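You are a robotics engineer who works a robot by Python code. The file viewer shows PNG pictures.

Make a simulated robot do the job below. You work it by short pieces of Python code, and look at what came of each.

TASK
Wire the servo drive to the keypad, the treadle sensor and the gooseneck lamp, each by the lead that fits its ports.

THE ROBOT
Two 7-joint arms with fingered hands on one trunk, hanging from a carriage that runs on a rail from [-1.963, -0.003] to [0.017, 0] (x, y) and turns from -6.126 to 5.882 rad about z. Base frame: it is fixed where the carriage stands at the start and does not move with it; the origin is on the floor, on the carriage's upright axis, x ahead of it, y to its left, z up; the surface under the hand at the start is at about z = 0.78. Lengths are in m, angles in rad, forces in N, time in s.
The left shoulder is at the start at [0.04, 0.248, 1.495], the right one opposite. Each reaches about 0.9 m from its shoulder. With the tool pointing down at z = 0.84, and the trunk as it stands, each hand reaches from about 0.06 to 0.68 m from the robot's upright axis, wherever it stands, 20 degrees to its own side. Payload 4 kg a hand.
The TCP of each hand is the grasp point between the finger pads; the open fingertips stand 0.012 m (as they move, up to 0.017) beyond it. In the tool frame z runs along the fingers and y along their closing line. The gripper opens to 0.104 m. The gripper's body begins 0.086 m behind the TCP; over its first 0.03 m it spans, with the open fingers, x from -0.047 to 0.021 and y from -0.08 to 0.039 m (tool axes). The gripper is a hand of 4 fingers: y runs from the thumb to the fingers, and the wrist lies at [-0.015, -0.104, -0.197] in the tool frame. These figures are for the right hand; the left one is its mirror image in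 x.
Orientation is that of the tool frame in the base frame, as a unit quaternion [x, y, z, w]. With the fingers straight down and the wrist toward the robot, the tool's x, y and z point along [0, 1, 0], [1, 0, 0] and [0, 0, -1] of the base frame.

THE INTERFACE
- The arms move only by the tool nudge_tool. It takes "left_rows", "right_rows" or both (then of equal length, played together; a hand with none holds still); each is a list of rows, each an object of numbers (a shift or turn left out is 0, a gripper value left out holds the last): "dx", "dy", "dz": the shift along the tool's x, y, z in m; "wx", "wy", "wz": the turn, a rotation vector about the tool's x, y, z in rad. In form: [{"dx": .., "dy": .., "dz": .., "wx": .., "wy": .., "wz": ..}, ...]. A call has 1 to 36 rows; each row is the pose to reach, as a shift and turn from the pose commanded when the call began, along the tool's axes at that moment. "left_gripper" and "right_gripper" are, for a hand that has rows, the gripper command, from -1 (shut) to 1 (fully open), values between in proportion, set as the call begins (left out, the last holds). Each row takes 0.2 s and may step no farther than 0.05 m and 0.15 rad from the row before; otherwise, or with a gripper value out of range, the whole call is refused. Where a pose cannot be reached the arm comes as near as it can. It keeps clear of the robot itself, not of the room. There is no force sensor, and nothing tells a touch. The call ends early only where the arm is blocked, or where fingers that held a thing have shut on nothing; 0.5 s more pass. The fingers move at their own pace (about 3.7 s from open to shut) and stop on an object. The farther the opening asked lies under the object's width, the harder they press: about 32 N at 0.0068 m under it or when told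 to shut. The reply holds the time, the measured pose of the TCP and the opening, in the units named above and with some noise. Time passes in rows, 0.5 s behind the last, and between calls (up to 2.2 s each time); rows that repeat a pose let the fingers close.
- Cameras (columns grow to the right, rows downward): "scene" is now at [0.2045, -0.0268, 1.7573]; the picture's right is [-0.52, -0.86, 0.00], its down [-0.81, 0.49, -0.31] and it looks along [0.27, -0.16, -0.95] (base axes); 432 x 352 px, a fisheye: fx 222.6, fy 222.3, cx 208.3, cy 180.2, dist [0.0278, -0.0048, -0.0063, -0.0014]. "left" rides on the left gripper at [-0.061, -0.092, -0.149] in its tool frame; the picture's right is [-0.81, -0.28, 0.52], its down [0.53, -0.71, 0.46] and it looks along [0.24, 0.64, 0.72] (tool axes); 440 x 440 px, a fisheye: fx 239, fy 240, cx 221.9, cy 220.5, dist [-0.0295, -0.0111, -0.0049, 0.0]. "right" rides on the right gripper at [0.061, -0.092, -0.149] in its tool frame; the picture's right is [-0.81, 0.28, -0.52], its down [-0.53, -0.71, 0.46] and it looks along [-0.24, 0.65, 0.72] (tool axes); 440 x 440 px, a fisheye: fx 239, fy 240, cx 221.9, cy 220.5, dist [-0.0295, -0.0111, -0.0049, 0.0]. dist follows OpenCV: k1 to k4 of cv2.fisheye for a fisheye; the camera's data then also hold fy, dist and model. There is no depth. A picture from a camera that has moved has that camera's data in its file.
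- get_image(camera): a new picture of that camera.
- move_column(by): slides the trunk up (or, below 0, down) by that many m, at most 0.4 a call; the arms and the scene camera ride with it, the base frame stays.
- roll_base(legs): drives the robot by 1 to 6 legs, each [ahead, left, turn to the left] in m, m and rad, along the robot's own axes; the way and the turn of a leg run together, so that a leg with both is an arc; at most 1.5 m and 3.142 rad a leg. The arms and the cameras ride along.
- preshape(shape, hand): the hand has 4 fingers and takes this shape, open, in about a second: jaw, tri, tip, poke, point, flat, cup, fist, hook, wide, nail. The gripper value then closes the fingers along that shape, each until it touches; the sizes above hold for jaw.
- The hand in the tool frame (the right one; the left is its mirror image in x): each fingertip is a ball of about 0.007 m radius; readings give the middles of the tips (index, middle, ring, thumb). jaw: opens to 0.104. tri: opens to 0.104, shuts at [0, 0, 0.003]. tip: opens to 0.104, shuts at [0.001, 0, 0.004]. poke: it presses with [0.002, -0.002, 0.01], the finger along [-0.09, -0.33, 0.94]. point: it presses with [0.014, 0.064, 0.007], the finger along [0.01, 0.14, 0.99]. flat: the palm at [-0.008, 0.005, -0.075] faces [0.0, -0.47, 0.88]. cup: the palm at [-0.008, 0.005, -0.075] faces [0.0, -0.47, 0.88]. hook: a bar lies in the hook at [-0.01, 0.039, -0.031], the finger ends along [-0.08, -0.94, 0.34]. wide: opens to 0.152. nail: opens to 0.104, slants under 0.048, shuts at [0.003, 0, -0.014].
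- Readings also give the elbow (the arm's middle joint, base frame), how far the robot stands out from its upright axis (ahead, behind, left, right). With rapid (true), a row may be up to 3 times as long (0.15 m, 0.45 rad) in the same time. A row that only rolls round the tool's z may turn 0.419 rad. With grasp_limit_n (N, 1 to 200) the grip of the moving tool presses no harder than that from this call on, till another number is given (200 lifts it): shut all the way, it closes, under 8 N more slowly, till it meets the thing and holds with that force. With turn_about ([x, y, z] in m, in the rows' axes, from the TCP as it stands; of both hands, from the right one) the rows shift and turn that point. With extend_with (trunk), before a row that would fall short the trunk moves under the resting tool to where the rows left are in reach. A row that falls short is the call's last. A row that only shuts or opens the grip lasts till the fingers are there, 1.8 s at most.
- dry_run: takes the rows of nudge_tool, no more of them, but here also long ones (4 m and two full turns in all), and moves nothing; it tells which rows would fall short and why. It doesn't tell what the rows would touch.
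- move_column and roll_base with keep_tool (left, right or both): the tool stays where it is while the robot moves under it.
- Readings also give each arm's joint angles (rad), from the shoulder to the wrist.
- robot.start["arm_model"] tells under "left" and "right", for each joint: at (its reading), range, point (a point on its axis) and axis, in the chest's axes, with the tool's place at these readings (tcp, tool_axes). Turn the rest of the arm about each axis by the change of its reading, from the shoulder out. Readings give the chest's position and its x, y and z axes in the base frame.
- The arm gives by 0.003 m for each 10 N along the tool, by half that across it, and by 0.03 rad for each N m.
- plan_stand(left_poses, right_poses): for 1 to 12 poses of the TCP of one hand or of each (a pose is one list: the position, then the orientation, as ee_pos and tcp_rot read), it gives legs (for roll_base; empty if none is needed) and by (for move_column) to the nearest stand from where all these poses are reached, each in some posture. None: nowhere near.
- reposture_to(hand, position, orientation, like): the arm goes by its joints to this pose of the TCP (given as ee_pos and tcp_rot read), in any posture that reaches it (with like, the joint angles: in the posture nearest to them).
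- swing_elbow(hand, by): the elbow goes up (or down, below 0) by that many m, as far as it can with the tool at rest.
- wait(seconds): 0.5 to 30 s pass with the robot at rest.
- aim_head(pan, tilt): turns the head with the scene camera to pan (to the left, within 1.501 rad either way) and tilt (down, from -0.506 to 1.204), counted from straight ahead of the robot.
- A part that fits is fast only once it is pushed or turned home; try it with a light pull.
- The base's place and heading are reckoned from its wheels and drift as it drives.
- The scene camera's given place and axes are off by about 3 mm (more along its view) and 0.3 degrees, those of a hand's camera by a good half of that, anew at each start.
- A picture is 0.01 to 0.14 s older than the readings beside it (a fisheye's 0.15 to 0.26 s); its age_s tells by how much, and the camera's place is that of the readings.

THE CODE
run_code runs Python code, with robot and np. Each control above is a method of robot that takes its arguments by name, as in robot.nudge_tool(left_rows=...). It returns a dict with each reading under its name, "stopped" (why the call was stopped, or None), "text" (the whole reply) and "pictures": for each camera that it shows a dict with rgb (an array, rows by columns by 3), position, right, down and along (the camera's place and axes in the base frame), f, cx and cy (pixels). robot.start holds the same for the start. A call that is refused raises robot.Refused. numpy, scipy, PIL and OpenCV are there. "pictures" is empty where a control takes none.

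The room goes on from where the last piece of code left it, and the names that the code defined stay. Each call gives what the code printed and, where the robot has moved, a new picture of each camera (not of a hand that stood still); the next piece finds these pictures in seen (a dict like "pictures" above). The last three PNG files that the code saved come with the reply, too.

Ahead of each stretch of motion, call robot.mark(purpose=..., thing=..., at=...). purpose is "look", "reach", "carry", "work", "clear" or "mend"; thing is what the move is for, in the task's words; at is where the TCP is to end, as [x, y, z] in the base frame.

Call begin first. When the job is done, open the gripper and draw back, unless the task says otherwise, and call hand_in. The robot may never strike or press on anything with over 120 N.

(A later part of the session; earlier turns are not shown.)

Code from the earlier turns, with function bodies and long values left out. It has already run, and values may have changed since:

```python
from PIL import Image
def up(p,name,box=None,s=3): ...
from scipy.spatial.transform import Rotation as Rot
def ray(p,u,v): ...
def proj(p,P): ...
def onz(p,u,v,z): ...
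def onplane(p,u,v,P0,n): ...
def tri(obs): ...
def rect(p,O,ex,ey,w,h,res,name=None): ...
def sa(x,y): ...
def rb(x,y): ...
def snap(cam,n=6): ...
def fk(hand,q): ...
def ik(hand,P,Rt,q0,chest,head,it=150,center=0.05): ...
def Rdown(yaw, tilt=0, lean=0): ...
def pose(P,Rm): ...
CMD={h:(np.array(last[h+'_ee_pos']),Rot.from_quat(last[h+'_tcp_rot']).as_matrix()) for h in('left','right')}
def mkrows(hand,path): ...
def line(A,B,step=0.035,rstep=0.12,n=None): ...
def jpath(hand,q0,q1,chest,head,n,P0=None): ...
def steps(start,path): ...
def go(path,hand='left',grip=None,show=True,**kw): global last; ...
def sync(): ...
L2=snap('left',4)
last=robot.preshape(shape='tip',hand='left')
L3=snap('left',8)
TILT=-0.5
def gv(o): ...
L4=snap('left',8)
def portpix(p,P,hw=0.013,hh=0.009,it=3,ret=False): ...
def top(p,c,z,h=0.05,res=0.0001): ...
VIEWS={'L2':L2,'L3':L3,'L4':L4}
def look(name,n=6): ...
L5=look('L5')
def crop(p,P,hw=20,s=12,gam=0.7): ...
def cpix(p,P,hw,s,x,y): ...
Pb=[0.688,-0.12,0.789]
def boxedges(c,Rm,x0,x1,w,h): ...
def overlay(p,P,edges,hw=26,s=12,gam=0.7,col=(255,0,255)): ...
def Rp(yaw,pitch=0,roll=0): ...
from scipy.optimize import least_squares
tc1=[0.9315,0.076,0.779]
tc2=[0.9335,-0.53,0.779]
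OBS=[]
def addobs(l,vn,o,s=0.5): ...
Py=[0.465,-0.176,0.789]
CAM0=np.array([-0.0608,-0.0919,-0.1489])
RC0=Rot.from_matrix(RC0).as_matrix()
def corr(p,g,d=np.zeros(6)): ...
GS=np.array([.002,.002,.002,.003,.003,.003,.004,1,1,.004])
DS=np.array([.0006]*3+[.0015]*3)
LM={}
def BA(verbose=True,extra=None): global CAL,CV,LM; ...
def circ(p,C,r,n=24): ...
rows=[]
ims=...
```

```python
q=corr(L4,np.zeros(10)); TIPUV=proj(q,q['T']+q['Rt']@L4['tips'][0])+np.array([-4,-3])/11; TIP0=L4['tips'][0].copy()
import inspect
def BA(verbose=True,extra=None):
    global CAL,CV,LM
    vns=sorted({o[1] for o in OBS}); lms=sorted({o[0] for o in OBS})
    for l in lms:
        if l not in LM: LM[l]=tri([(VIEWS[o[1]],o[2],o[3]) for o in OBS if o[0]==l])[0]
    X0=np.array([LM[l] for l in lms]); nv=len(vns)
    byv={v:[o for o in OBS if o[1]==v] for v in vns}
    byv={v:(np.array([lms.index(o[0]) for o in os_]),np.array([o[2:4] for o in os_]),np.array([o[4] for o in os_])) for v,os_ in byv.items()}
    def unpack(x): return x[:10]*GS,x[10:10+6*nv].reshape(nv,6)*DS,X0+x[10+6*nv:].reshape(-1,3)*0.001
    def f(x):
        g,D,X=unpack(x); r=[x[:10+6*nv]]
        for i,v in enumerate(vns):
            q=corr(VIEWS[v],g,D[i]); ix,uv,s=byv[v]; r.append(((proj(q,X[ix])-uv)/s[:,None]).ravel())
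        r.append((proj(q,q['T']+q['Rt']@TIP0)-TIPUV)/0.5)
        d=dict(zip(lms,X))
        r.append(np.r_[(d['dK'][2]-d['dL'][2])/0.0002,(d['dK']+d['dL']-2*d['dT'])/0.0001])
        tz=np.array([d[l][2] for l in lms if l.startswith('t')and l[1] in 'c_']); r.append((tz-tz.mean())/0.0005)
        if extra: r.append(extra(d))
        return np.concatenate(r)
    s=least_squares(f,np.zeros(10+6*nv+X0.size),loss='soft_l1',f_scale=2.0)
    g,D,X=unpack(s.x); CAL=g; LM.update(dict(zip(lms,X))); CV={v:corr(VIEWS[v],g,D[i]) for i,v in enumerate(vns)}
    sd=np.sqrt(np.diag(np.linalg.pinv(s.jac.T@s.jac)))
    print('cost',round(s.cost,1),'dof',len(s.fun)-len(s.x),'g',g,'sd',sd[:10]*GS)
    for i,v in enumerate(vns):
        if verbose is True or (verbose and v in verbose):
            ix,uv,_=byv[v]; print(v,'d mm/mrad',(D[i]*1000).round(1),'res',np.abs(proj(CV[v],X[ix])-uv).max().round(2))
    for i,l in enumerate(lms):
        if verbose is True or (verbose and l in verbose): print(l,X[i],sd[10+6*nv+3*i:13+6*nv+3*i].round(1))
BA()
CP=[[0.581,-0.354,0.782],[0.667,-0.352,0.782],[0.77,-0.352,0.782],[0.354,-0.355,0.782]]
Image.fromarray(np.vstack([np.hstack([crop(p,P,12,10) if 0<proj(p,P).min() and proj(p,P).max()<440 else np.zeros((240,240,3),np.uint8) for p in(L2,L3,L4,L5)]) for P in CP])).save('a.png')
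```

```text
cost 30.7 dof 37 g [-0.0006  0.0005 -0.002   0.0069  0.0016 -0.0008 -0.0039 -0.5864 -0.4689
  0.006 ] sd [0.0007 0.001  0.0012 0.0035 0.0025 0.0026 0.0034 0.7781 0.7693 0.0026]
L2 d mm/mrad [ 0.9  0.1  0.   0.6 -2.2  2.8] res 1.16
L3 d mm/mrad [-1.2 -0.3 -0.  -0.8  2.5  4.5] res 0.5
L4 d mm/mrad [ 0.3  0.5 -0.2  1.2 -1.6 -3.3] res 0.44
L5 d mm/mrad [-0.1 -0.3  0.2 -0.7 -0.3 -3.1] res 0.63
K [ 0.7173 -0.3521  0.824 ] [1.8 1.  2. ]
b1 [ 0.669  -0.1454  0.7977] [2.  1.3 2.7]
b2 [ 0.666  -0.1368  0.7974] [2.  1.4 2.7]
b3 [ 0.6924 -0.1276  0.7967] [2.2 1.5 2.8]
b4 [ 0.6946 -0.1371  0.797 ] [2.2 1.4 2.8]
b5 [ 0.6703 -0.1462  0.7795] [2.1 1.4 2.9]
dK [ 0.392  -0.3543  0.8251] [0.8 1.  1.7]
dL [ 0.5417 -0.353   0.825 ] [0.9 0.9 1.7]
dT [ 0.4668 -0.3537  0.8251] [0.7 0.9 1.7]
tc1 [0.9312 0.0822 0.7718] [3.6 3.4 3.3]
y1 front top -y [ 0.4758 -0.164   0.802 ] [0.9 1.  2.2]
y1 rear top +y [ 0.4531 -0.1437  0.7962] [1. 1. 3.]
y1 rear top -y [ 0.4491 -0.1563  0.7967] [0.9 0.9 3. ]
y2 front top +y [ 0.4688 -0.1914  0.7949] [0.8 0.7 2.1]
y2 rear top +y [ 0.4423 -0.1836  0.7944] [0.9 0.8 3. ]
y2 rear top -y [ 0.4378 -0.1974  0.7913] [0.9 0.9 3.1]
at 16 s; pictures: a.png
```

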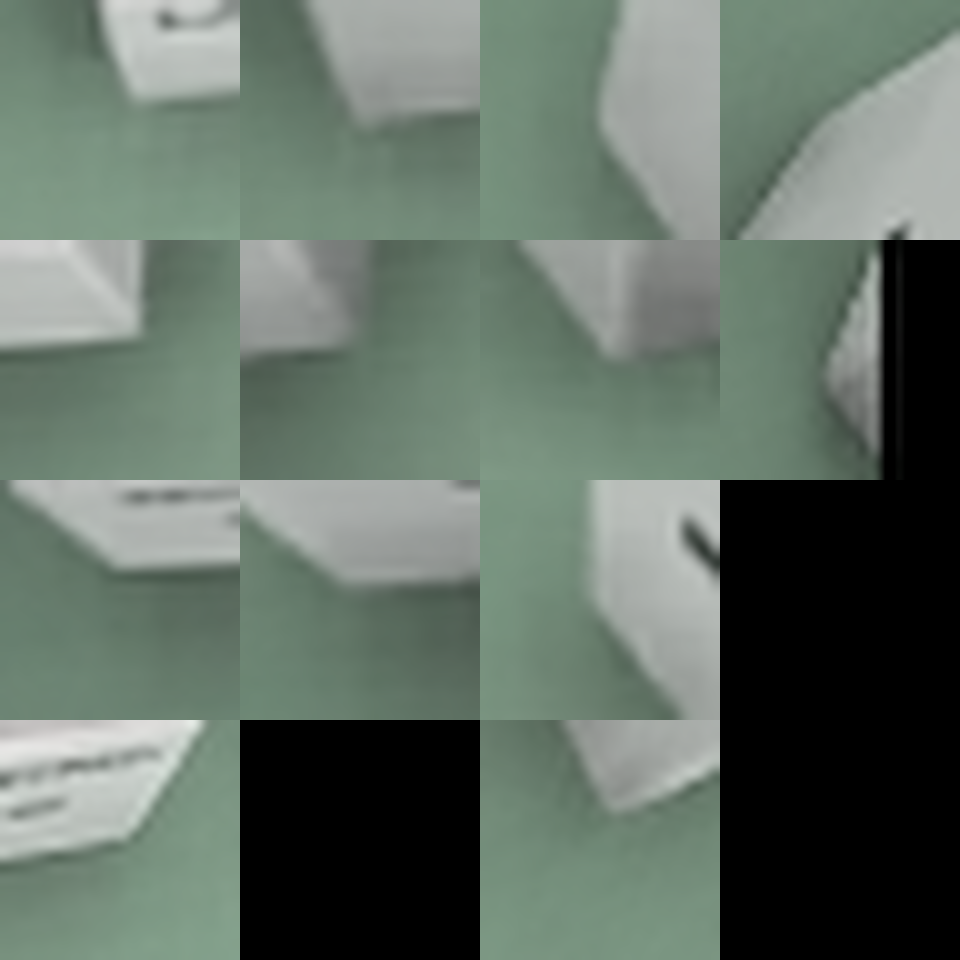

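```python
picks=[[(134,104),(122,129),(120,127),(98,126)],[(141,97),(119,107),(132,123),(103,134)],[(113,92),(100,105),(112,120),None],[(130,117),None,(133,96),None]]
for i,(P,row) in enumerate(zip(CP,picks)):
    for vn,xy in zip(('L2','L3','L4','L5'),row):
        if xy: addobs('t_%d'%i,vn,cpix(VIEWS[vn],P,12,10,*xy),0.5)
GS=np.array([.002,.002,.002,.004,.004,.004,.006,1.5,1.5,.006]); DS=np.array([.0006]*3+[.002]*3)
BA()
```

```text
cost 30.8 dof 55 g [-0.0006 -0.0003 -0.0009  0.0048  0.0035  0.0006 -0.0086 -0.1271  0.4604
  0.004 ] sd [0.0008 0.0009 0.0012 0.0036 0.0032 0.0031 0.0041 0.9791 0.8746 0.0027]
L2 d mm/mrad [ 0.7  0.3 -0.   1.3 -2.8  7.2] res 0.66
L3 d mm/mrad [-0.6 -0.5 -0.  -1.4  2.2  5. ] res 0.52
L4 d mm/mrad [ 0.   0.4 -0.3  2.2 -1.8 -5.9] res 0.56
L5 d mm/mrad [-0.1 -0.3  0.3  0.  -1.5 -5.1] res 0.35
K [ 0.7184 -0.3532  0.825 ] [1.6 1.1 2. ]
b1 [ 0.6699 -0.1457  0.7987] [2.  1.4 2.7]
b2 [ 0.6668 -0.137   0.7986] [1.9 1.5 2.7]
b3 [ 0.6931 -0.1279  0.7981] [2.2 1.6 2.8]
b4 [ 0.6954 -0.1374  0.7983] [2.2 1.5 2.8]
b5 [ 0.6712 -0.1464  0.7805] [2.1 1.5 2.9]
dK [ 0.3911 -0.355   0.8239] [0.7 1.  1.6]
dL [ 0.5422 -0.3544  0.8239] [0.9 0.8 1.6]
dT [ 0.4666 -0.3547  0.8239] [0.7 0.8 1.6]
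t_0 [ 0.5791 -0.3551  0.7805] [1.1 0.9 2. ]
t_1 [ 0.6651 -0.3547  0.7805] [1.5 1.  2. ]
t_2 [ 0.7748 -0.3554  0.7803] [2.  1.3 2. ]
t_3 [ 0.3518 -0.3568  0.7804] [1.1 1.4 2.1]
tc1 [0.9272 0.0793 0.7802] [3.4 3.5 2. ]
y1 front top -y [ 0.476  -0.1636  0.802 ] [0.9 1.1 2.2]
y1 rear top +y [ 0.4533 -0.1432  0.7961] [1.  1.  2.9]
y1 rear top -y [ 0.4492 -0.1559  0.7964] [1.  0.9 2.9]
y2 front top +y [ 0.4689 -0.1912  0.7947] [0.8 0.8 2.1]
y2 rear top +y [ 0.4423 -0.1833  0.794 ] [0.9 0.8 3. ]
y2 rear top -y [ 0.4378 -0.1971  0.7908] [0.9 0.9 3.1]
at 16 s; pictures: none, as the robot has not moved
```

```python
TZ=0.7804
phi=-0.285; ax=np.array([np.cos(phi),np.sin(phi),0]); nn=np.array([-np.sin(phi),np.cos(phi),0]); Z=np.array([0,0,1.])
c2=np.array([0.4535,-0.194,TZ])
print(CV['L5']['T'],CMD['left'][0])
CMD['left']=(CV['L5']['T'].copy(),CMD['left'][1])
Rg=Rdown(phi+np.pi/2,TILT)
P0=c2+nn*0.0032-ax*0.0005+Z*(0.011+0.003)
robot.mark(purpose='reach',thing='yellow lead, both plugs',at=[float(v) for v in P0])
mid=(P0+Z*0.02,Rg)
go(line(CMD['left'],mid,n=2)+line(mid,(P0,Rg),n=3),grip=gv(0.023))
L6=look('L6'); print(last['left_fingertips'])
q=corr(L6,CAL)
c=c2+Z*0.008;Rm=Rp(phi)
E=boxedges(c,Rm,-.014,.014,.014,.016)+boxedges(c,Rm,.014,.026,.008,.0117)
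Image.fromarray(overlay(q,c+nn*0.02,E,55,9)).save('a.png')
```

```text
[ 0.4551 -0.1922  0.835 ] [ 0.4555 -0.1945  0.835 ]
t 17.9 stopped None pos [ 0.4542 -0.19    0.7948] err mm [0.2801 0.7885 0.4   ] rot err [-0.0024  0.004  -0.0038] open 0.0229 
 q [-0.105, -0.012, -0.216, 1.848, -0.822, -2.005, 2.496] elbow [0.2253, 0.0799, 0.9312] chest [-0.0003, 0.0, 1.2549] out [0.458, 0.269, 0.342, 0.403]
L6 cam in tool [-0.0611 -0.0924 -0.148 ]
[[0.0003, 0.0179, 0.0043], [0.0084, -0.0038, -0.0472], [0.0253, -0.0064, -0.0547], [-0.0002, -0.0201, 0.0032]]
at 18 s; pictures: scene, left, a.png
```

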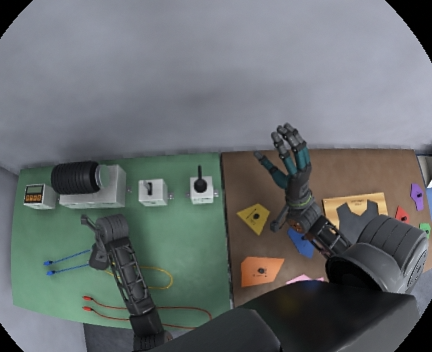

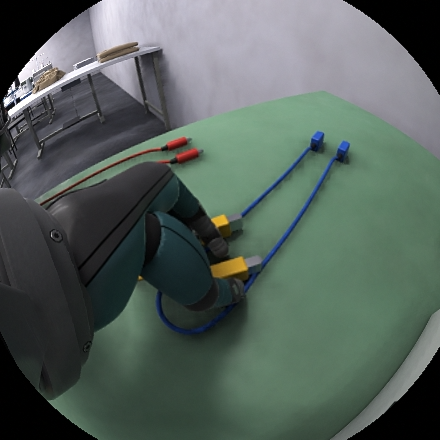

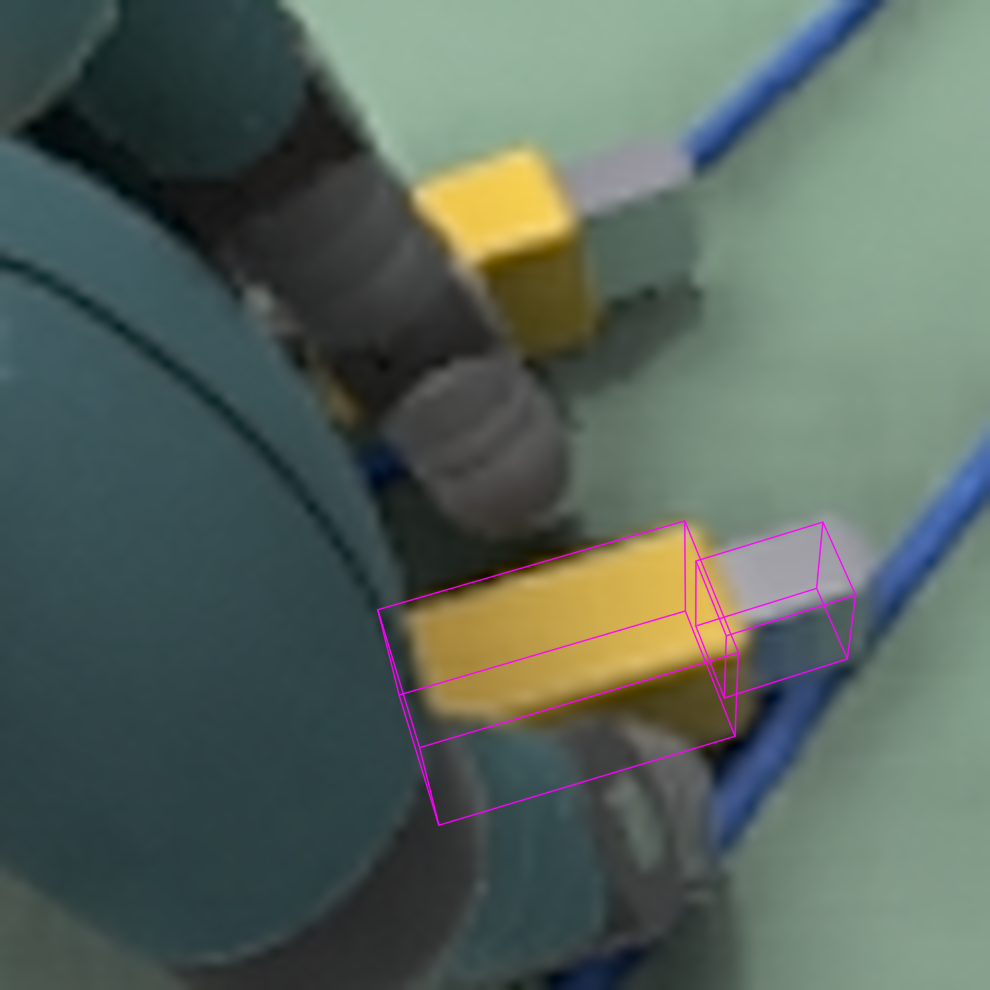

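```python
path=[(P0+nn*a*1e-3+Z*b*1e-3+ax*0.001,Rg) for a,b in [(2,0.6),(4.3,2.7),(6.6,4.7),(9.2,6.3),(11.7,7.5),(15.3,8.5),(18,8.5)]]
robot.mark(purpose='work',thing='yellow lead, roll both plugs onto their wide sides',at=[float(v) for v in path[-1][0]])
go(path)
L7=look('L7'); q=corr(L7,CAL)
Image.fromarray(overlay(q,c+nn*0.03,E,55,9)).save('a.png')
Image.fromarray(np.hstack([top(corr(p,CAL),[0.465,-0.16],TZ+0.012,res=0.00015) for p in (L6,L7)])).save('b.png')
```

```text
t 19.7 stopped None pos [ 0.462  -0.1749  0.8027] err mm [ 2.0596 -1.1042 -0.2   ] rot err [-0.0024  0.004  -0.0038] open 0.023 
 q [-0.143, 0.01, -0.197, 1.911, -0.815, -2.009, 2.466] elbow [0.2295, 0.0917, 0.9269] chest [-0.0002, 0.0, 1.2549] out [0.446, 0.269, 0.356, 0.403]
L7 cam in tool [-0.059  -0.0913 -0.1493]
at 20 s; pictures: scene, left, a.png, b.png
```

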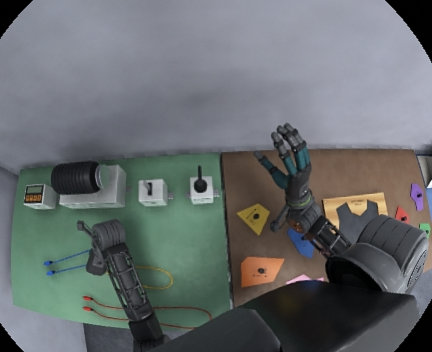

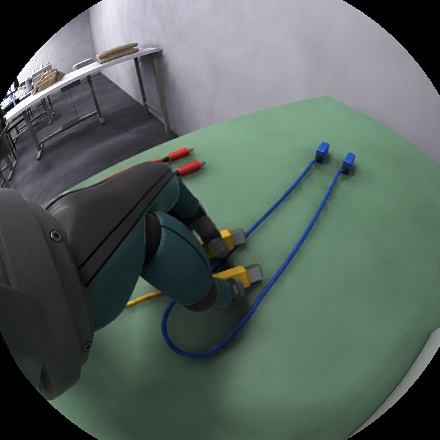

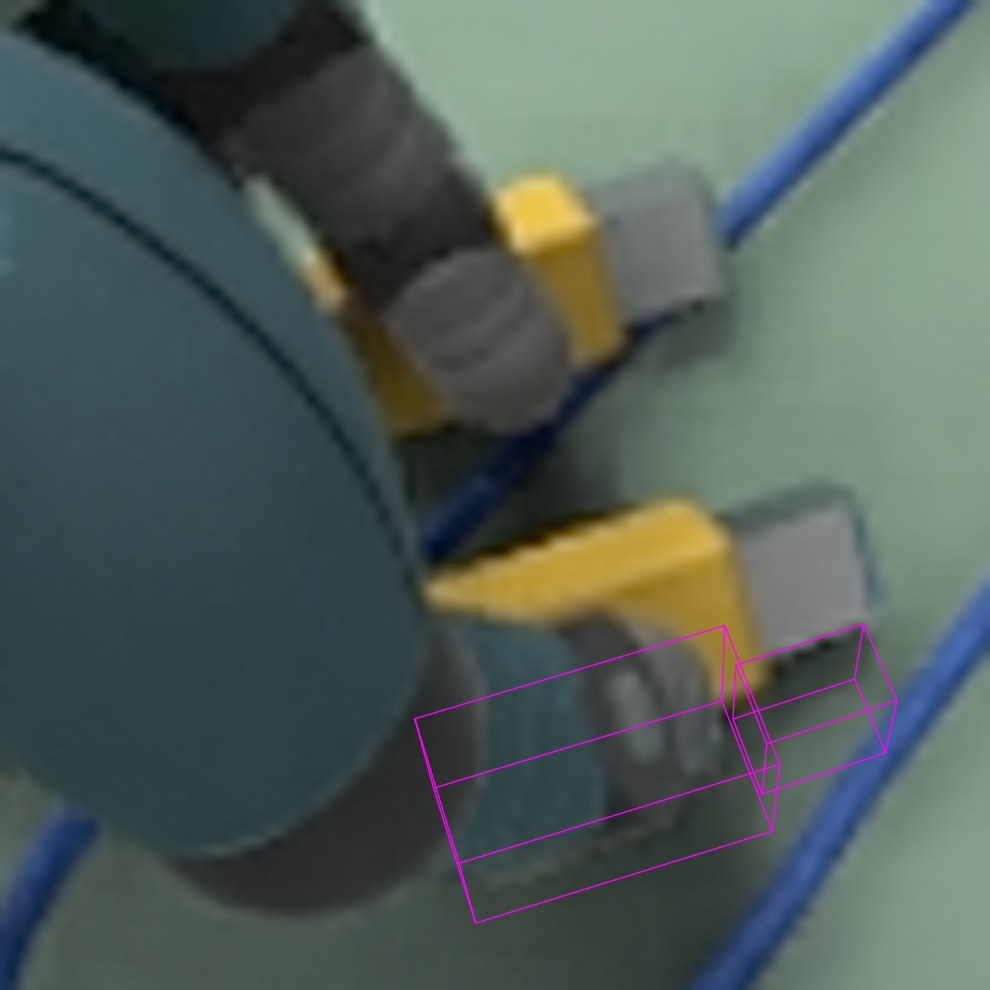

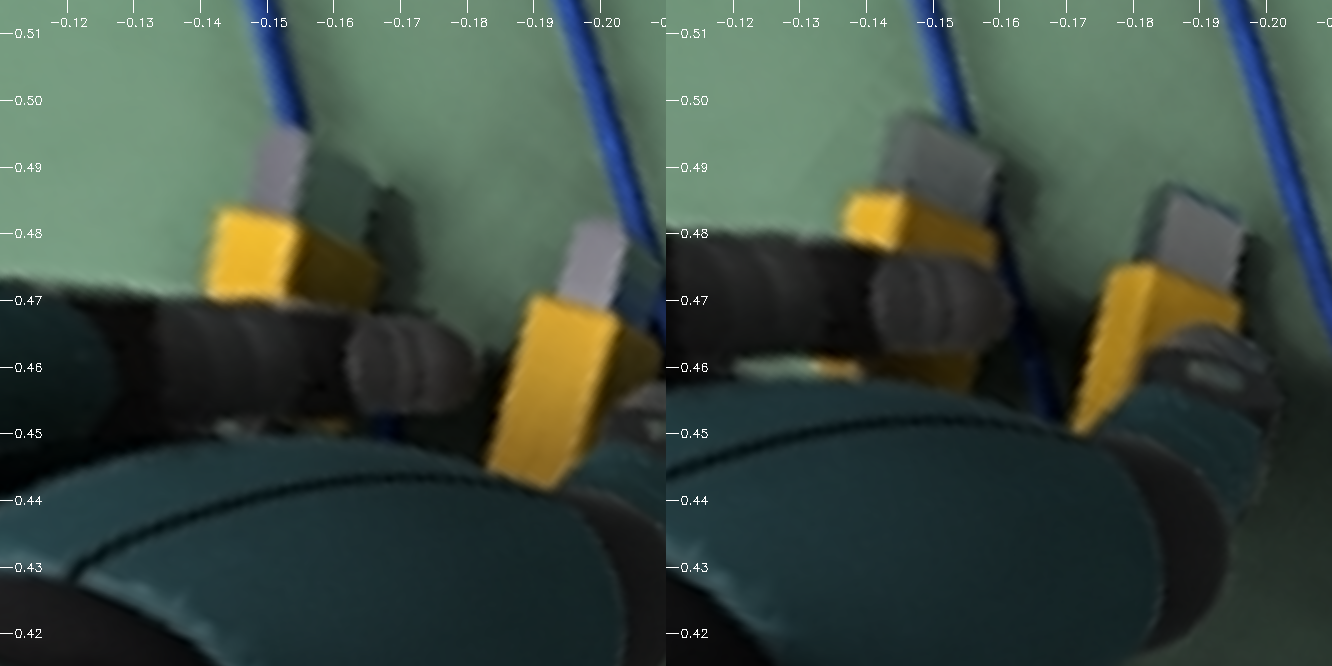

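```python
def camT(p):
    Rc=Rot.from_matrix(np.array([p['right'],p['down'],p['along']]).T).as_matrix(); Rt=Rc@RC0.T
    return p['position']-Rt@CAM0,Rt
L7b=look('L7b')
for p in(L5,L6,L7,L7b):
    T,Rt=camT(p); print((T-p['cmd'][0])*1000,(p['ee']-p['cmd'][0])*1000,Rot.from_matrix(Rt@p['cmd'][1].T).as_rotvec())
print(np.abs(L7b['rgb']-L7['rgb']).max())
def pnp(obs,x0,free,prior=None):
    # x: cx,cy,cz,yaw,pitch,roll,L,W,H,l,w,h ; obs: (pix, ('b'|'t', sx,sy,sz))
    x0=np.array(x0,float); sc=np.array([1e-3]*3+[.05]*3+[1e-3]*6)
    def f(v):
        x=x0.copy(); x[free]+=v*sc[free]; r=[]
        for (p,u,vv),(k,sx,sy,sz) in obs:
            l=np.array([sx*x[6]/2,sy*x[7]/2,sz*x[8]/2]) if k=='b' else np.array([x[6]/2+(sx>0)*x[9],sy*x[10]/2,sz*x[11]/2])
            r+=list((proj(p,x[:3]+Rp(*x[3:6])@l)-[u,vv])/0.4)
        if prior: r+=list(prior(x))
        return np.r_[r,v*0.1]
    s=least_squares(f,np.zeros(len(free))); x=x0.copy(); x[free]+=s.x*sc[free]; print('cost',s.cost); return x
def pedges(x): 
    Rm=Rp(*x[3:6]); return boxedges(x[:3],Rm,-x[6]/2,x[6]/2,x[7],x[8])+boxedges(x[:3],Rm,x[6]/2,x[6]/2+x[9],x[10],x[11])
def lowz(x): return min(min(a[2],b[2]) for a,b in pedges(x))
q6=corr(L6,CAL); q7=corr(L7,CAL)
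o6=[(cpix(q6,c+nn*0.02,55,9,*xy),k) for xy,k in [((700,517),('b',1,1,1)),((752,645),('b',1,-1,1)),((750,733),('b',1,-1,-1)),((400,610),('b',-1,1,1)),((845,508),('t',1,1,1)),((878,585),('t',1,-1,1))]]
X6=pnp(o6,[*c,phi,0,0,.028,.014,.016,.012,.008,.0117],[0,1,2,3,6,7,8,9,10],lambda x:[(lowz(x)-TZ)/2e-4]); print(X6)
o7=[(cpix(q7,c+nn*0.03,55,9,*xy),k) for xy,k in [((690,495),('b',1,1,1)),((731,545),('b',1,-1,1)),((767,690),('b',1,-1,-1)),((420,590),('b',-.8,1,1)),((830,478),('t',1,1,1)),((858,500),('t',1,-1,1)),((880,615),('t',1,-1,-1))]]
x=X6.copy(); x[5]=-0.8; x[:3]+=nn*0.01
X7=pnp(o7,x,[0,1,2,3,5],lambda x:[(lowz(x)-TZ)/2e-4]); print(X7,(X7[:3]-X6[:3])@nn)
Image.fromarray(np.hstack([overlay(q6,c+nn*0.02,pedges(X6),45,8),overlay(q7,c+nn*0.03,pedges(X7),45,8)])).save('a.png')
th=q7['T']+q7['Rt']@L7['tips'][3]; print('thumb in plug',Rp(*X7[3:6]).T@(th-X7[:3]))
```

```text
L7b cam in tool [-0.059  -0.0913 -0.1493]
[-0.5893  2.475  -0.503 ] [-0.1  2.6 -0.1] [-0.0032  0.0052  0.002 ]
[ 0.8116 -0.0584 -0.3511] [0.2801 0.7885 0.4   ] [-0.0034  0.0035 -0.0031]
[ 0.9103 -0.432  -0.8097] [ 2.0596 -1.1042 -0.2   ] [-0.0046  0.0025 -0.0049]
[ 0.9103 -0.432  -0.8097] [ 2.0596 -1.1042 -0.2   ] [-0.0046  0.0025 -0.0049]
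7.8333435
cost 1.0898673304947786
[ 0.4549 -0.1949  0.7887 -0.2622  0.      0.      0.0273  0.0137  0.0165
  0.013   0.0083  0.0117]
cost 19.41991578156539
[ 0.459  -0.1839  0.7911 -0.2118  0.     -0.6733  0.0273  0.0137  0.0165
  0.013   0.0083  0.0117] 0.011694730487027304
thumb in plug [ 0.0006 -0.0136  0.0002]
at 20 s; pictures: a.png
```

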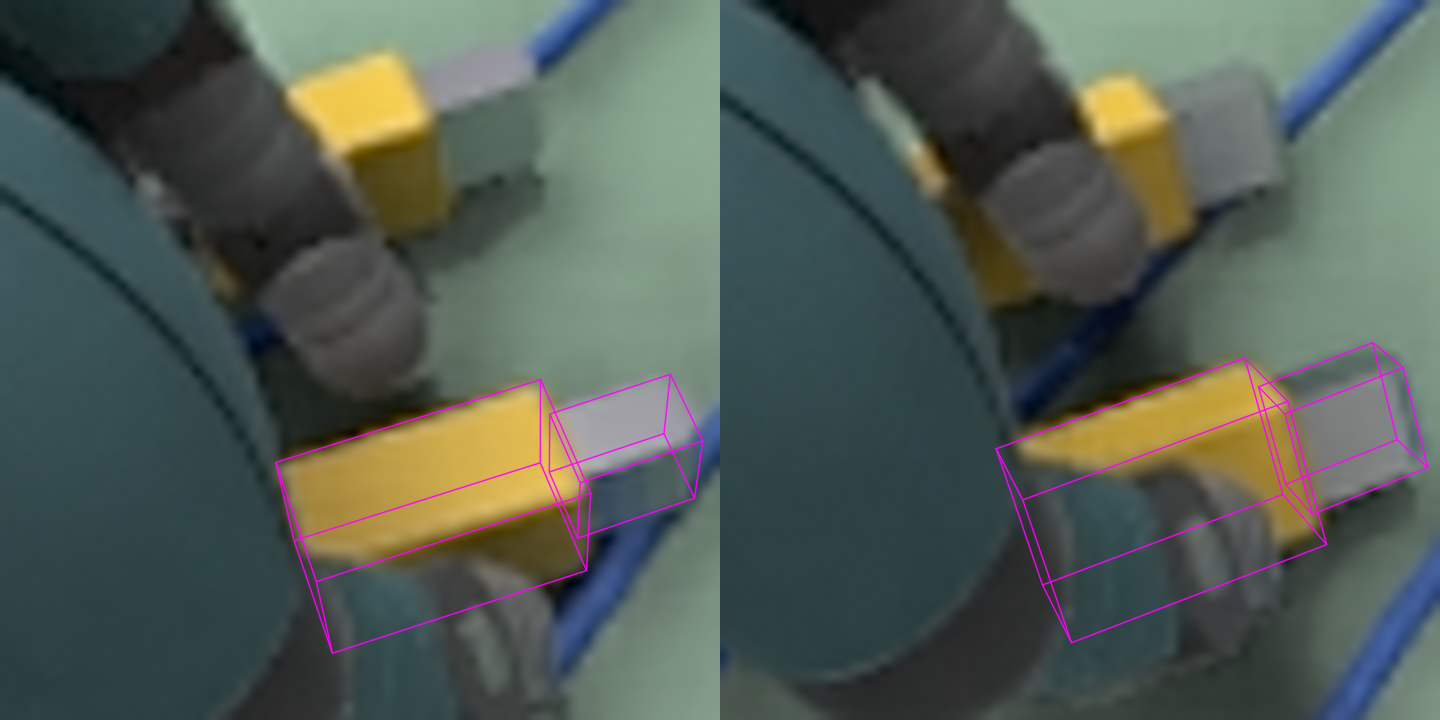

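```python
def corr(p,g,d=np.zeros(6)):
    T,Rt=camT(p)
    T=0.75*T+0.25*p['ee']+d[:3]
    Rt=Rot.from_rotvec(d[3:]).as_matrix()@Rt
    Rc=Rt@Rot.from_rotvec(g[3:6]).as_matrix()@RC0
    q=dict(p); q.update(position=T+Rt@(CAM0+g[:3]),right=Rc[:,0],down=Rc[:,1],along=Rc[:,2],f=p['f']*(1+g[6]),fy=p['fy']*(1+g[6]),cx=p['cx']+g[7],cy=p['cy']+g[8],dist=p['dist']+np.array([g[9],0,0,0]),T=T,Rt=Rt)
    return q
path=[(P0+nn*a*1e-3+Z*b*1e-3+ax*0.001,Rg) for a,b in [(21,9.8),(24.5,10.6),(28,11)]]
robot.mark(purpose='work',thing='yellow lead, roll both plugs onto their wide sides',at=[float(v) for v in path[-1][0]])
go(path)
L8=look('L8'); q8=corr(L8,CAL)
x=X7.copy(); x[5]=-np.pi/2; x[:3]+=nn*0.009; x[2]=TZ+0.007
Image.fromarray(overlay(q8,c+nn*0.04,pedges(x),55,9)).save('a.png')
Image.fromarray(np.hstack([top(corr(p,CAL),[0.465,-0.16],TZ+0.012,res=0.00015) for p in (L7,L8)])).save('b.png')
```

```text
t 21.1 stopped None pos [ 0.4646 -0.1645  0.8039] err mm [ 1.8481 -0.3009 -1.5   ] rot err [-0.0024  0.004  -0.0038] open 0.023 
 q [-0.166, 0.019, -0.185, 1.939, -0.812, -2.005, 2.457] elbow [0.2274, 0.1035, 0.9316] chest [-0.0003, -0.0001, 1.255] out [0.439, 0.269, 0.363, 0.403]
L8 cam in tool [-0.0603 -0.0932 -0.1496]
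at 21 s; pictures: scene, left, a.png, b.png
```

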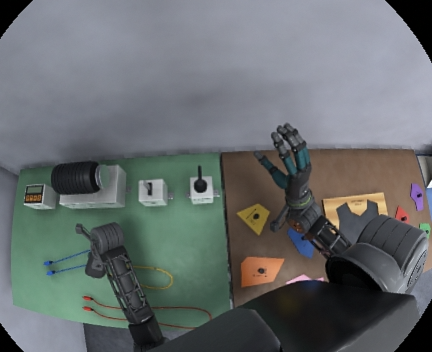

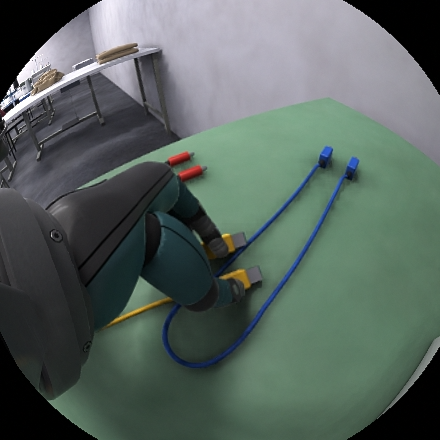

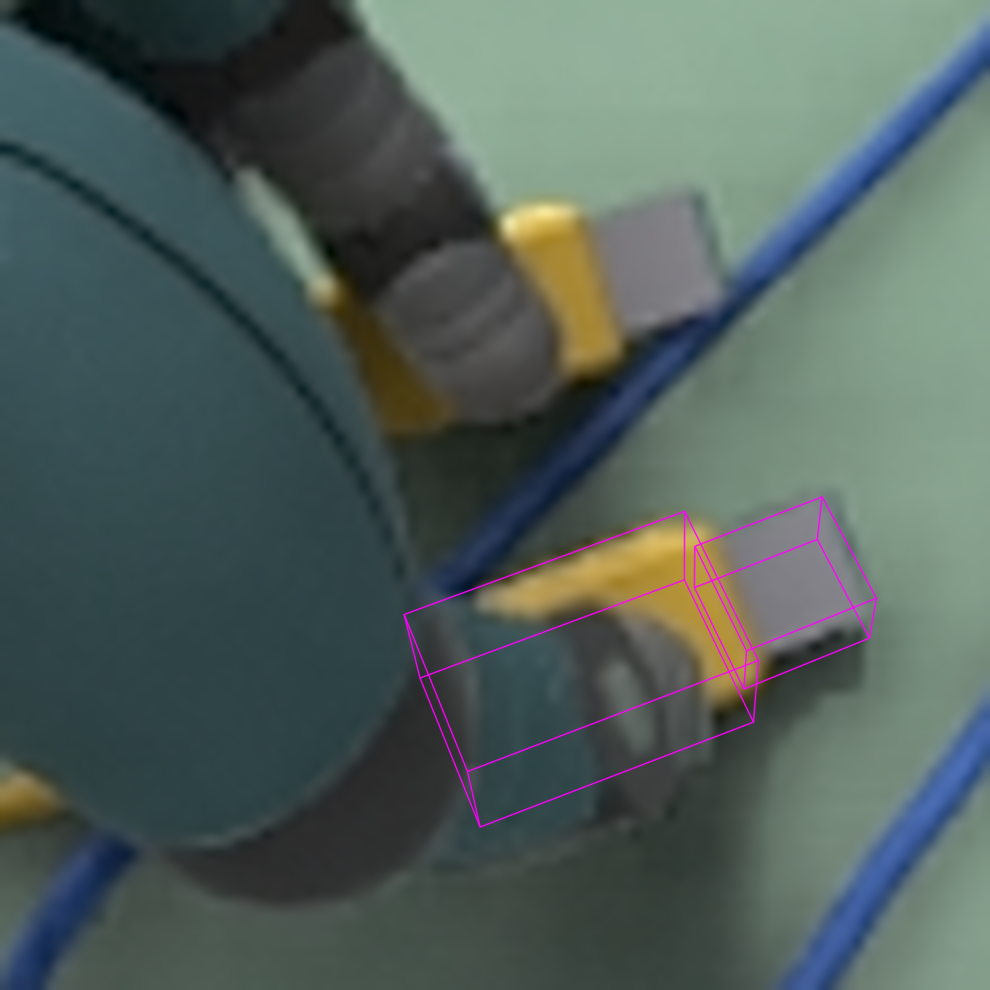

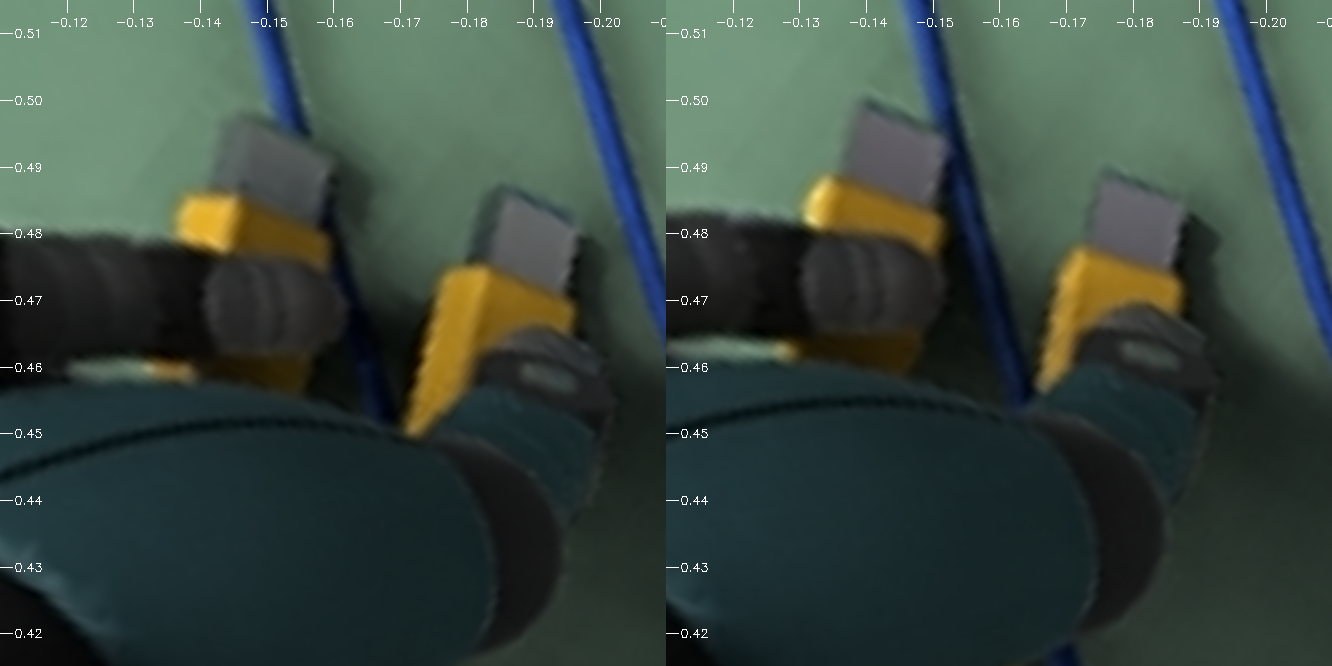

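```python
L8b=look('L8b'); print(np.abs(L8b['rgb']-L8['rgb']).max())
Pc,Rc=CMD['left']; ti=np.array(last['left_fingertips'][0]); I0=Pc+Rc@ti; print('index height',I0[2]-TZ)
path=[]
for th,a,b in [(0.1,0,0),(0.2,0.5,0),(0.24,3,0),(0.24,6,0),(0.24,9,-0.3)]:
    Rn=Rot.from_rotvec(-th*ax).as_matrix()@Rc
    path.append((I0+nn*a*1e-3+Z*b*1e-3-Rn@ti,Rn))
print('thumb',path[-1][0]+path[-1][1]@last['left_fingertips'][3])
robot.mark(purpose='work',thing='yellow lead, roll the far plug onto its wide side',at=[float(v) for v in path[-1][0]])
go(path)
L9=look('L9'); q9=corr(L9,CAL)
Image.fromarray(overlay(q9,c+nn*0.045,[],55,9)).save('a.png')
Image.fromarray(np.hstack([top(corr(p,CAL),[0.465,-0.16],TZ+0.012,res=0.00015) for p in (L8,L9)])).save('b.png')
```

```text
L8b cam in tool [-0.0603 -0.0932 -0.1496]
9.833328
index height 0.02108256732229019
thumb [ 0.4617 -0.174   0.8114]
t 22.6 stopped None pos [ 0.4655 -0.155   0.8118] err mm [-0.1884 -0.8238  2.5574] rot err [-0.0012  0.0006 -0.006 ] open 0.023 
 q [-0.293, -0.002, -0.079, 2.124, -0.649, -1.855, 2.485] elbow [0.2052, 0.1365, 0.9366] chest [-0.0003, -0.0001, 1.2549] out [0.398, 0.269, 0.373, 0.403]
L9 cam in tool [-0.0605 -0.0906 -0.1474]
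at 23 s; pictures: scene, left, a.png, b.png
```

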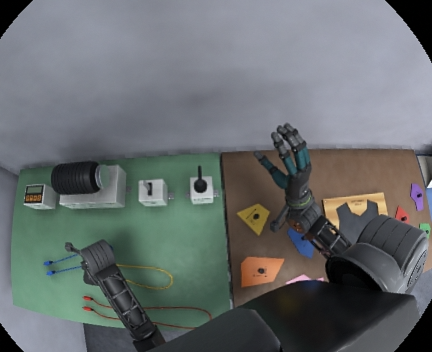

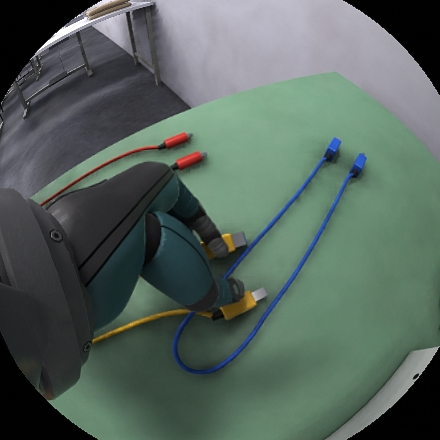

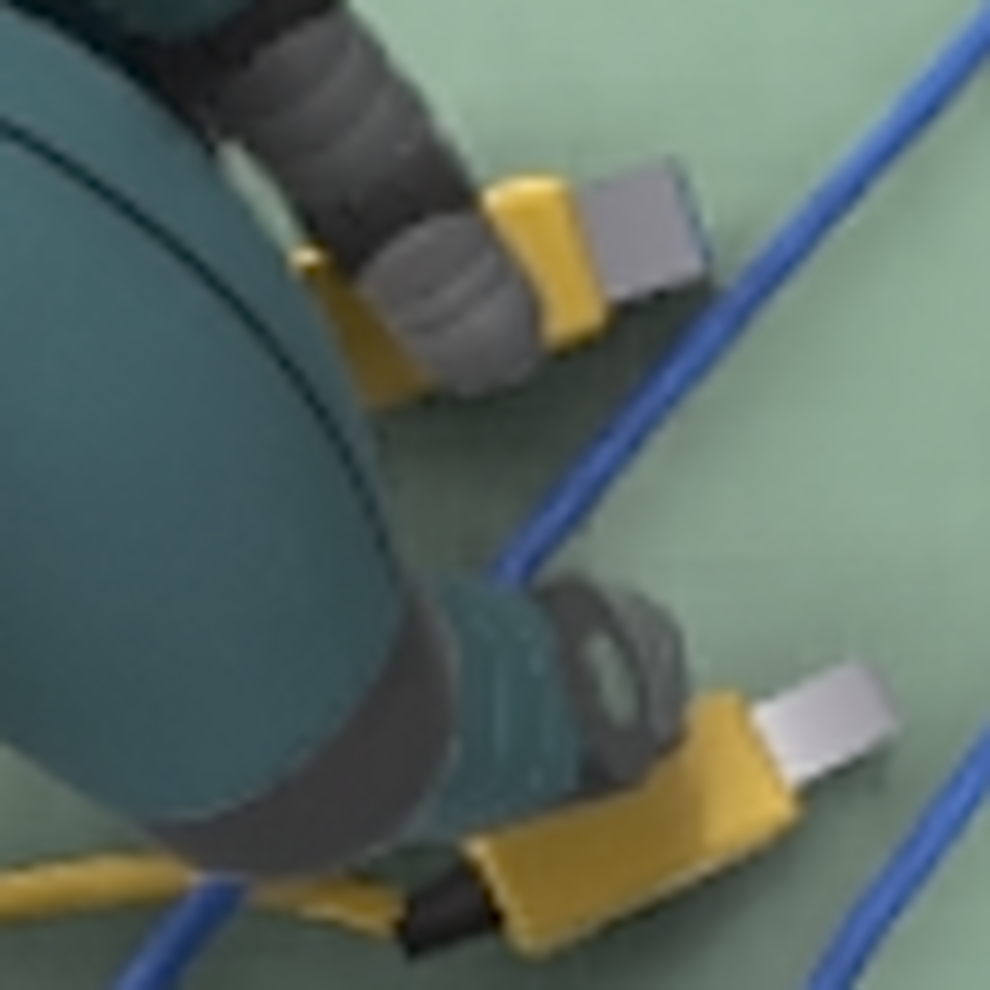

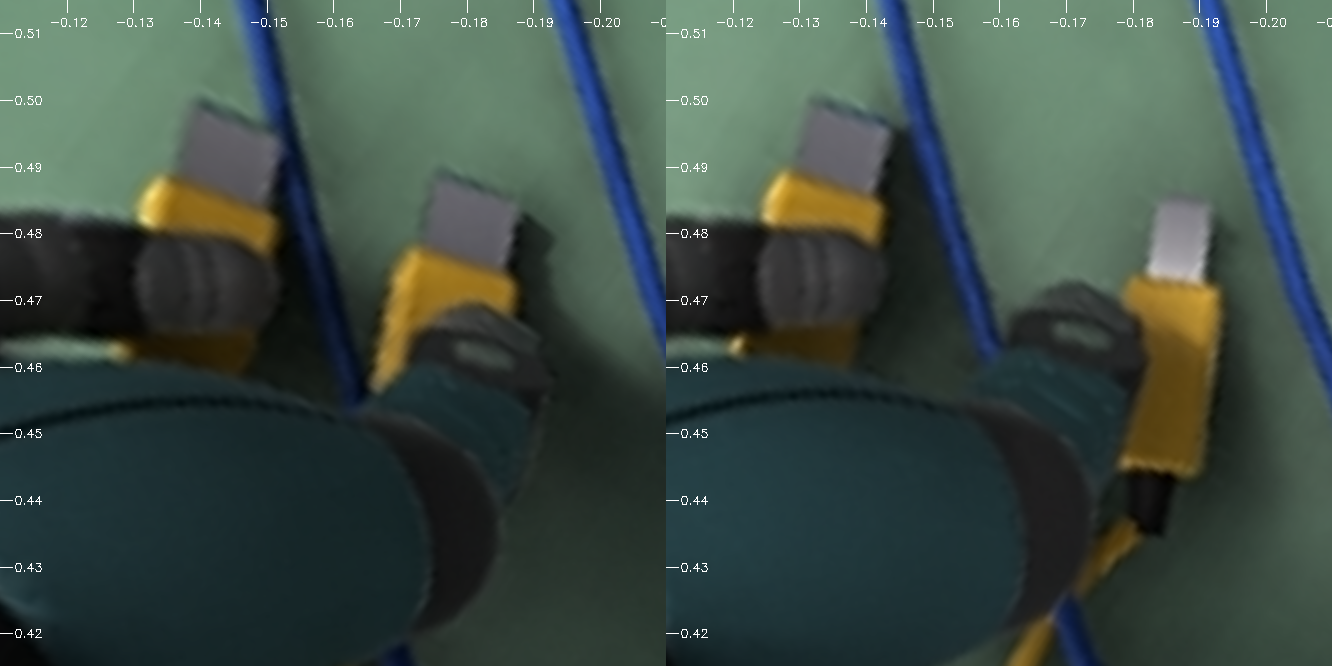

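```python
Cc=c+nn*0.045
o9=[(cpix(q9,Cc,55,9,*xy),k) for xy,k in [((560,172),('b',1,1,1)),((570,188),('b',1,-1,1)),((614,325),('b',1,-1,-1)),((372,412),('b',-1,-1,-1)),((675,156),('t',1,1,1)),((673,168),('t',1,-1,1)),((705,275),('t',1,-1,-1)),((290,255),('b',-1,1,1))]]
x=X6.copy(); x[5]=-1.1; x[:3]=[0.472,-0.137,0.79]
X9=pnp(o9,x,[0,1,2,3,4,5],lambda x:[(lowz(x)-TZ)/2e-4]); print(X9)
ti=np.array(last['left_fingertips'][0]); I=q9['T']+q9['Rt']@ti
print('index',I,'in plug',Rp(*X9[3:6]).T@(I-X9[:3]), 'cmd index',CMD['left'][0]+CMD['left'][1]@ti)
o=[(cpix(q9,Cc,55,9,*xy),k) for xy,k in [((737,686),('b',1,1,1)),((802,812),('b',1,-1,1)),((527,962),('b',-1,-1,1)),((858,660),('t',1,1,1)),((900,735),('t',1,-1,1))]]
x=X6.copy(); X9b=pnp(o,x,[0,1,2,3,6,7,9,10],lambda x:[(lowz(x)-TZ)/2e-4]); print(X9b)
Image.fromarray(overlay(q9,Cc,pedges(X9)+pedges(X9b)+circ(q9,I,0.007),55,9)).save('a.png')
Image.fromarray(np.hstack([top(corr(p,CAL),[0.38,-0.15],TZ+0.003,h=0.15,res=0.0005) for p in (L4,L9)])).save('b.png')
```

```text
cost 77.36112228131012
[ 0.4737 -0.1311  0.7901 -0.2437  0.0119 -1.1179  0.0273  0.0137  0.0165
  0.013   0.0083  0.0117]
index [ 0.4723 -0.1391  0.8024] in plug [ 0.0004 -0.0146 -0.002 ] cmd index [ 0.472  -0.1389  0.8012]
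cost 2.37521642589697
[ 0.4581 -0.1852  0.7887 -0.1131  0.      0.      0.0283  0.0134  0.0165
  0.0118  0.0082  0.0117]
at 23 s; pictures: a.png, b.png
```

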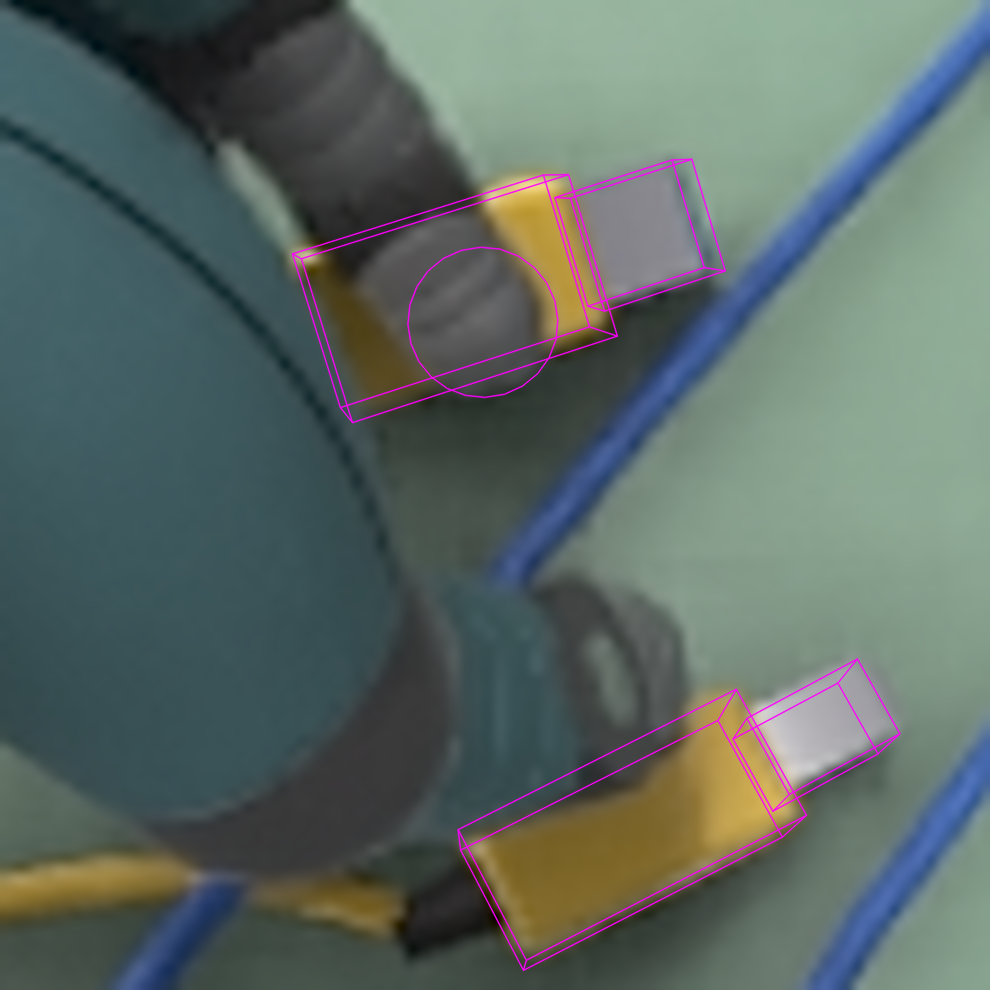

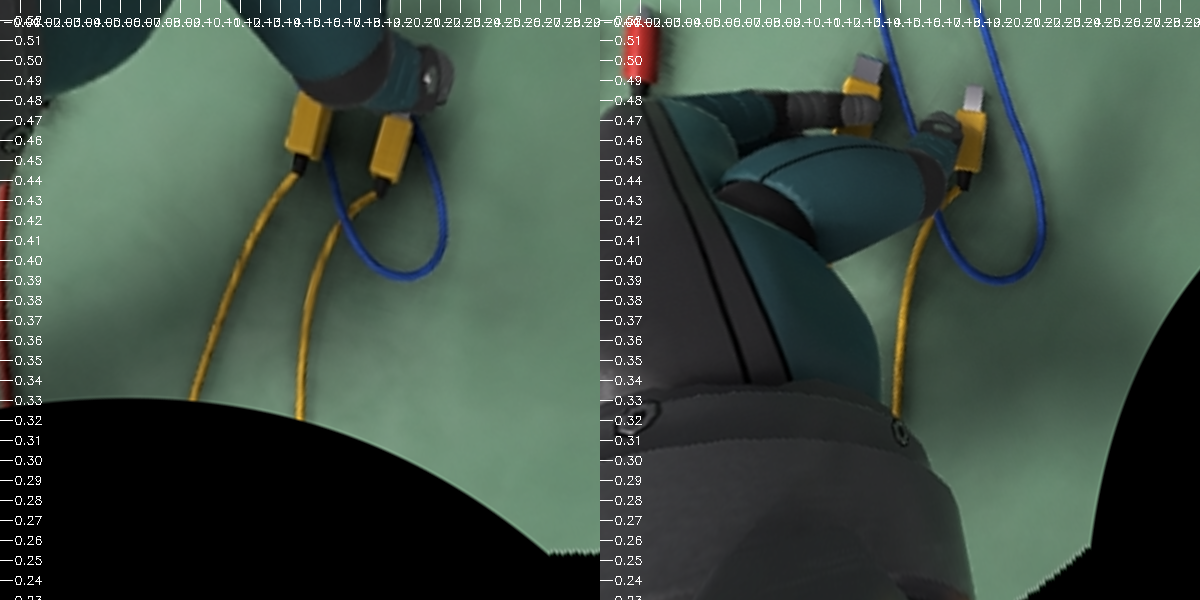

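```python
Pc,Rc=CMD['left']
path=[(Pc+nn*a*1e-3+Z*b*1e-3,Rc) for a,b in [(2.5,-0.4),(5,-1.0),(8,-1.8)]]
robot.mark(purpose='work',thing='yellow lead, roll the far plug onto its wide side',at=[float(v) for v in path[-1][0]])
go(path); print(last['left_fingertips'])
L10=look('L10'); q10=corr(L10,CAL); print(q10['T']-CMD['left'][0])
Image.fromarray(np.hstack([overlay(q,X9[:3]+ax*0.005,[],28,12) for q in (q9,q10)])).save('a.png')
Image.fromarray(np.hstack([top(corr(p,CAL),[0.465,-0.15],TZ+0.012,res=0.00015) for p in (L9,L10)])).save('b.png')
```

```text
t 23.7 stopped None pos [ 0.4679 -0.1453  0.808 ] err mm [-0.0377  1.1989  0.5574] rot err [-0.0012  0.0006 -0.006 ] open 0.0229 
 q [-0.312, 0.003, -0.066, 2.135, -0.641, -1.841, 2.484] elbow [0.2047, 0.1436, 0.9368] chest [-0.0003, 0.0001, 1.255] out [0.392, 0.269, 0.379, 0.403]
[[0.0003, 0.0179, 0.0043], [0.0084, -0.0038, -0.0472], [0.0253, -0.0064, -0.0547], [-0.0002, -0.0201, 0.0032]]
L10 cam in tool [-0.0612 -0.0934 -0.148 ]
[-0.0001 -0.0002  0.0003]
at 24 s; pictures: scene, left, a.png, b.png
```

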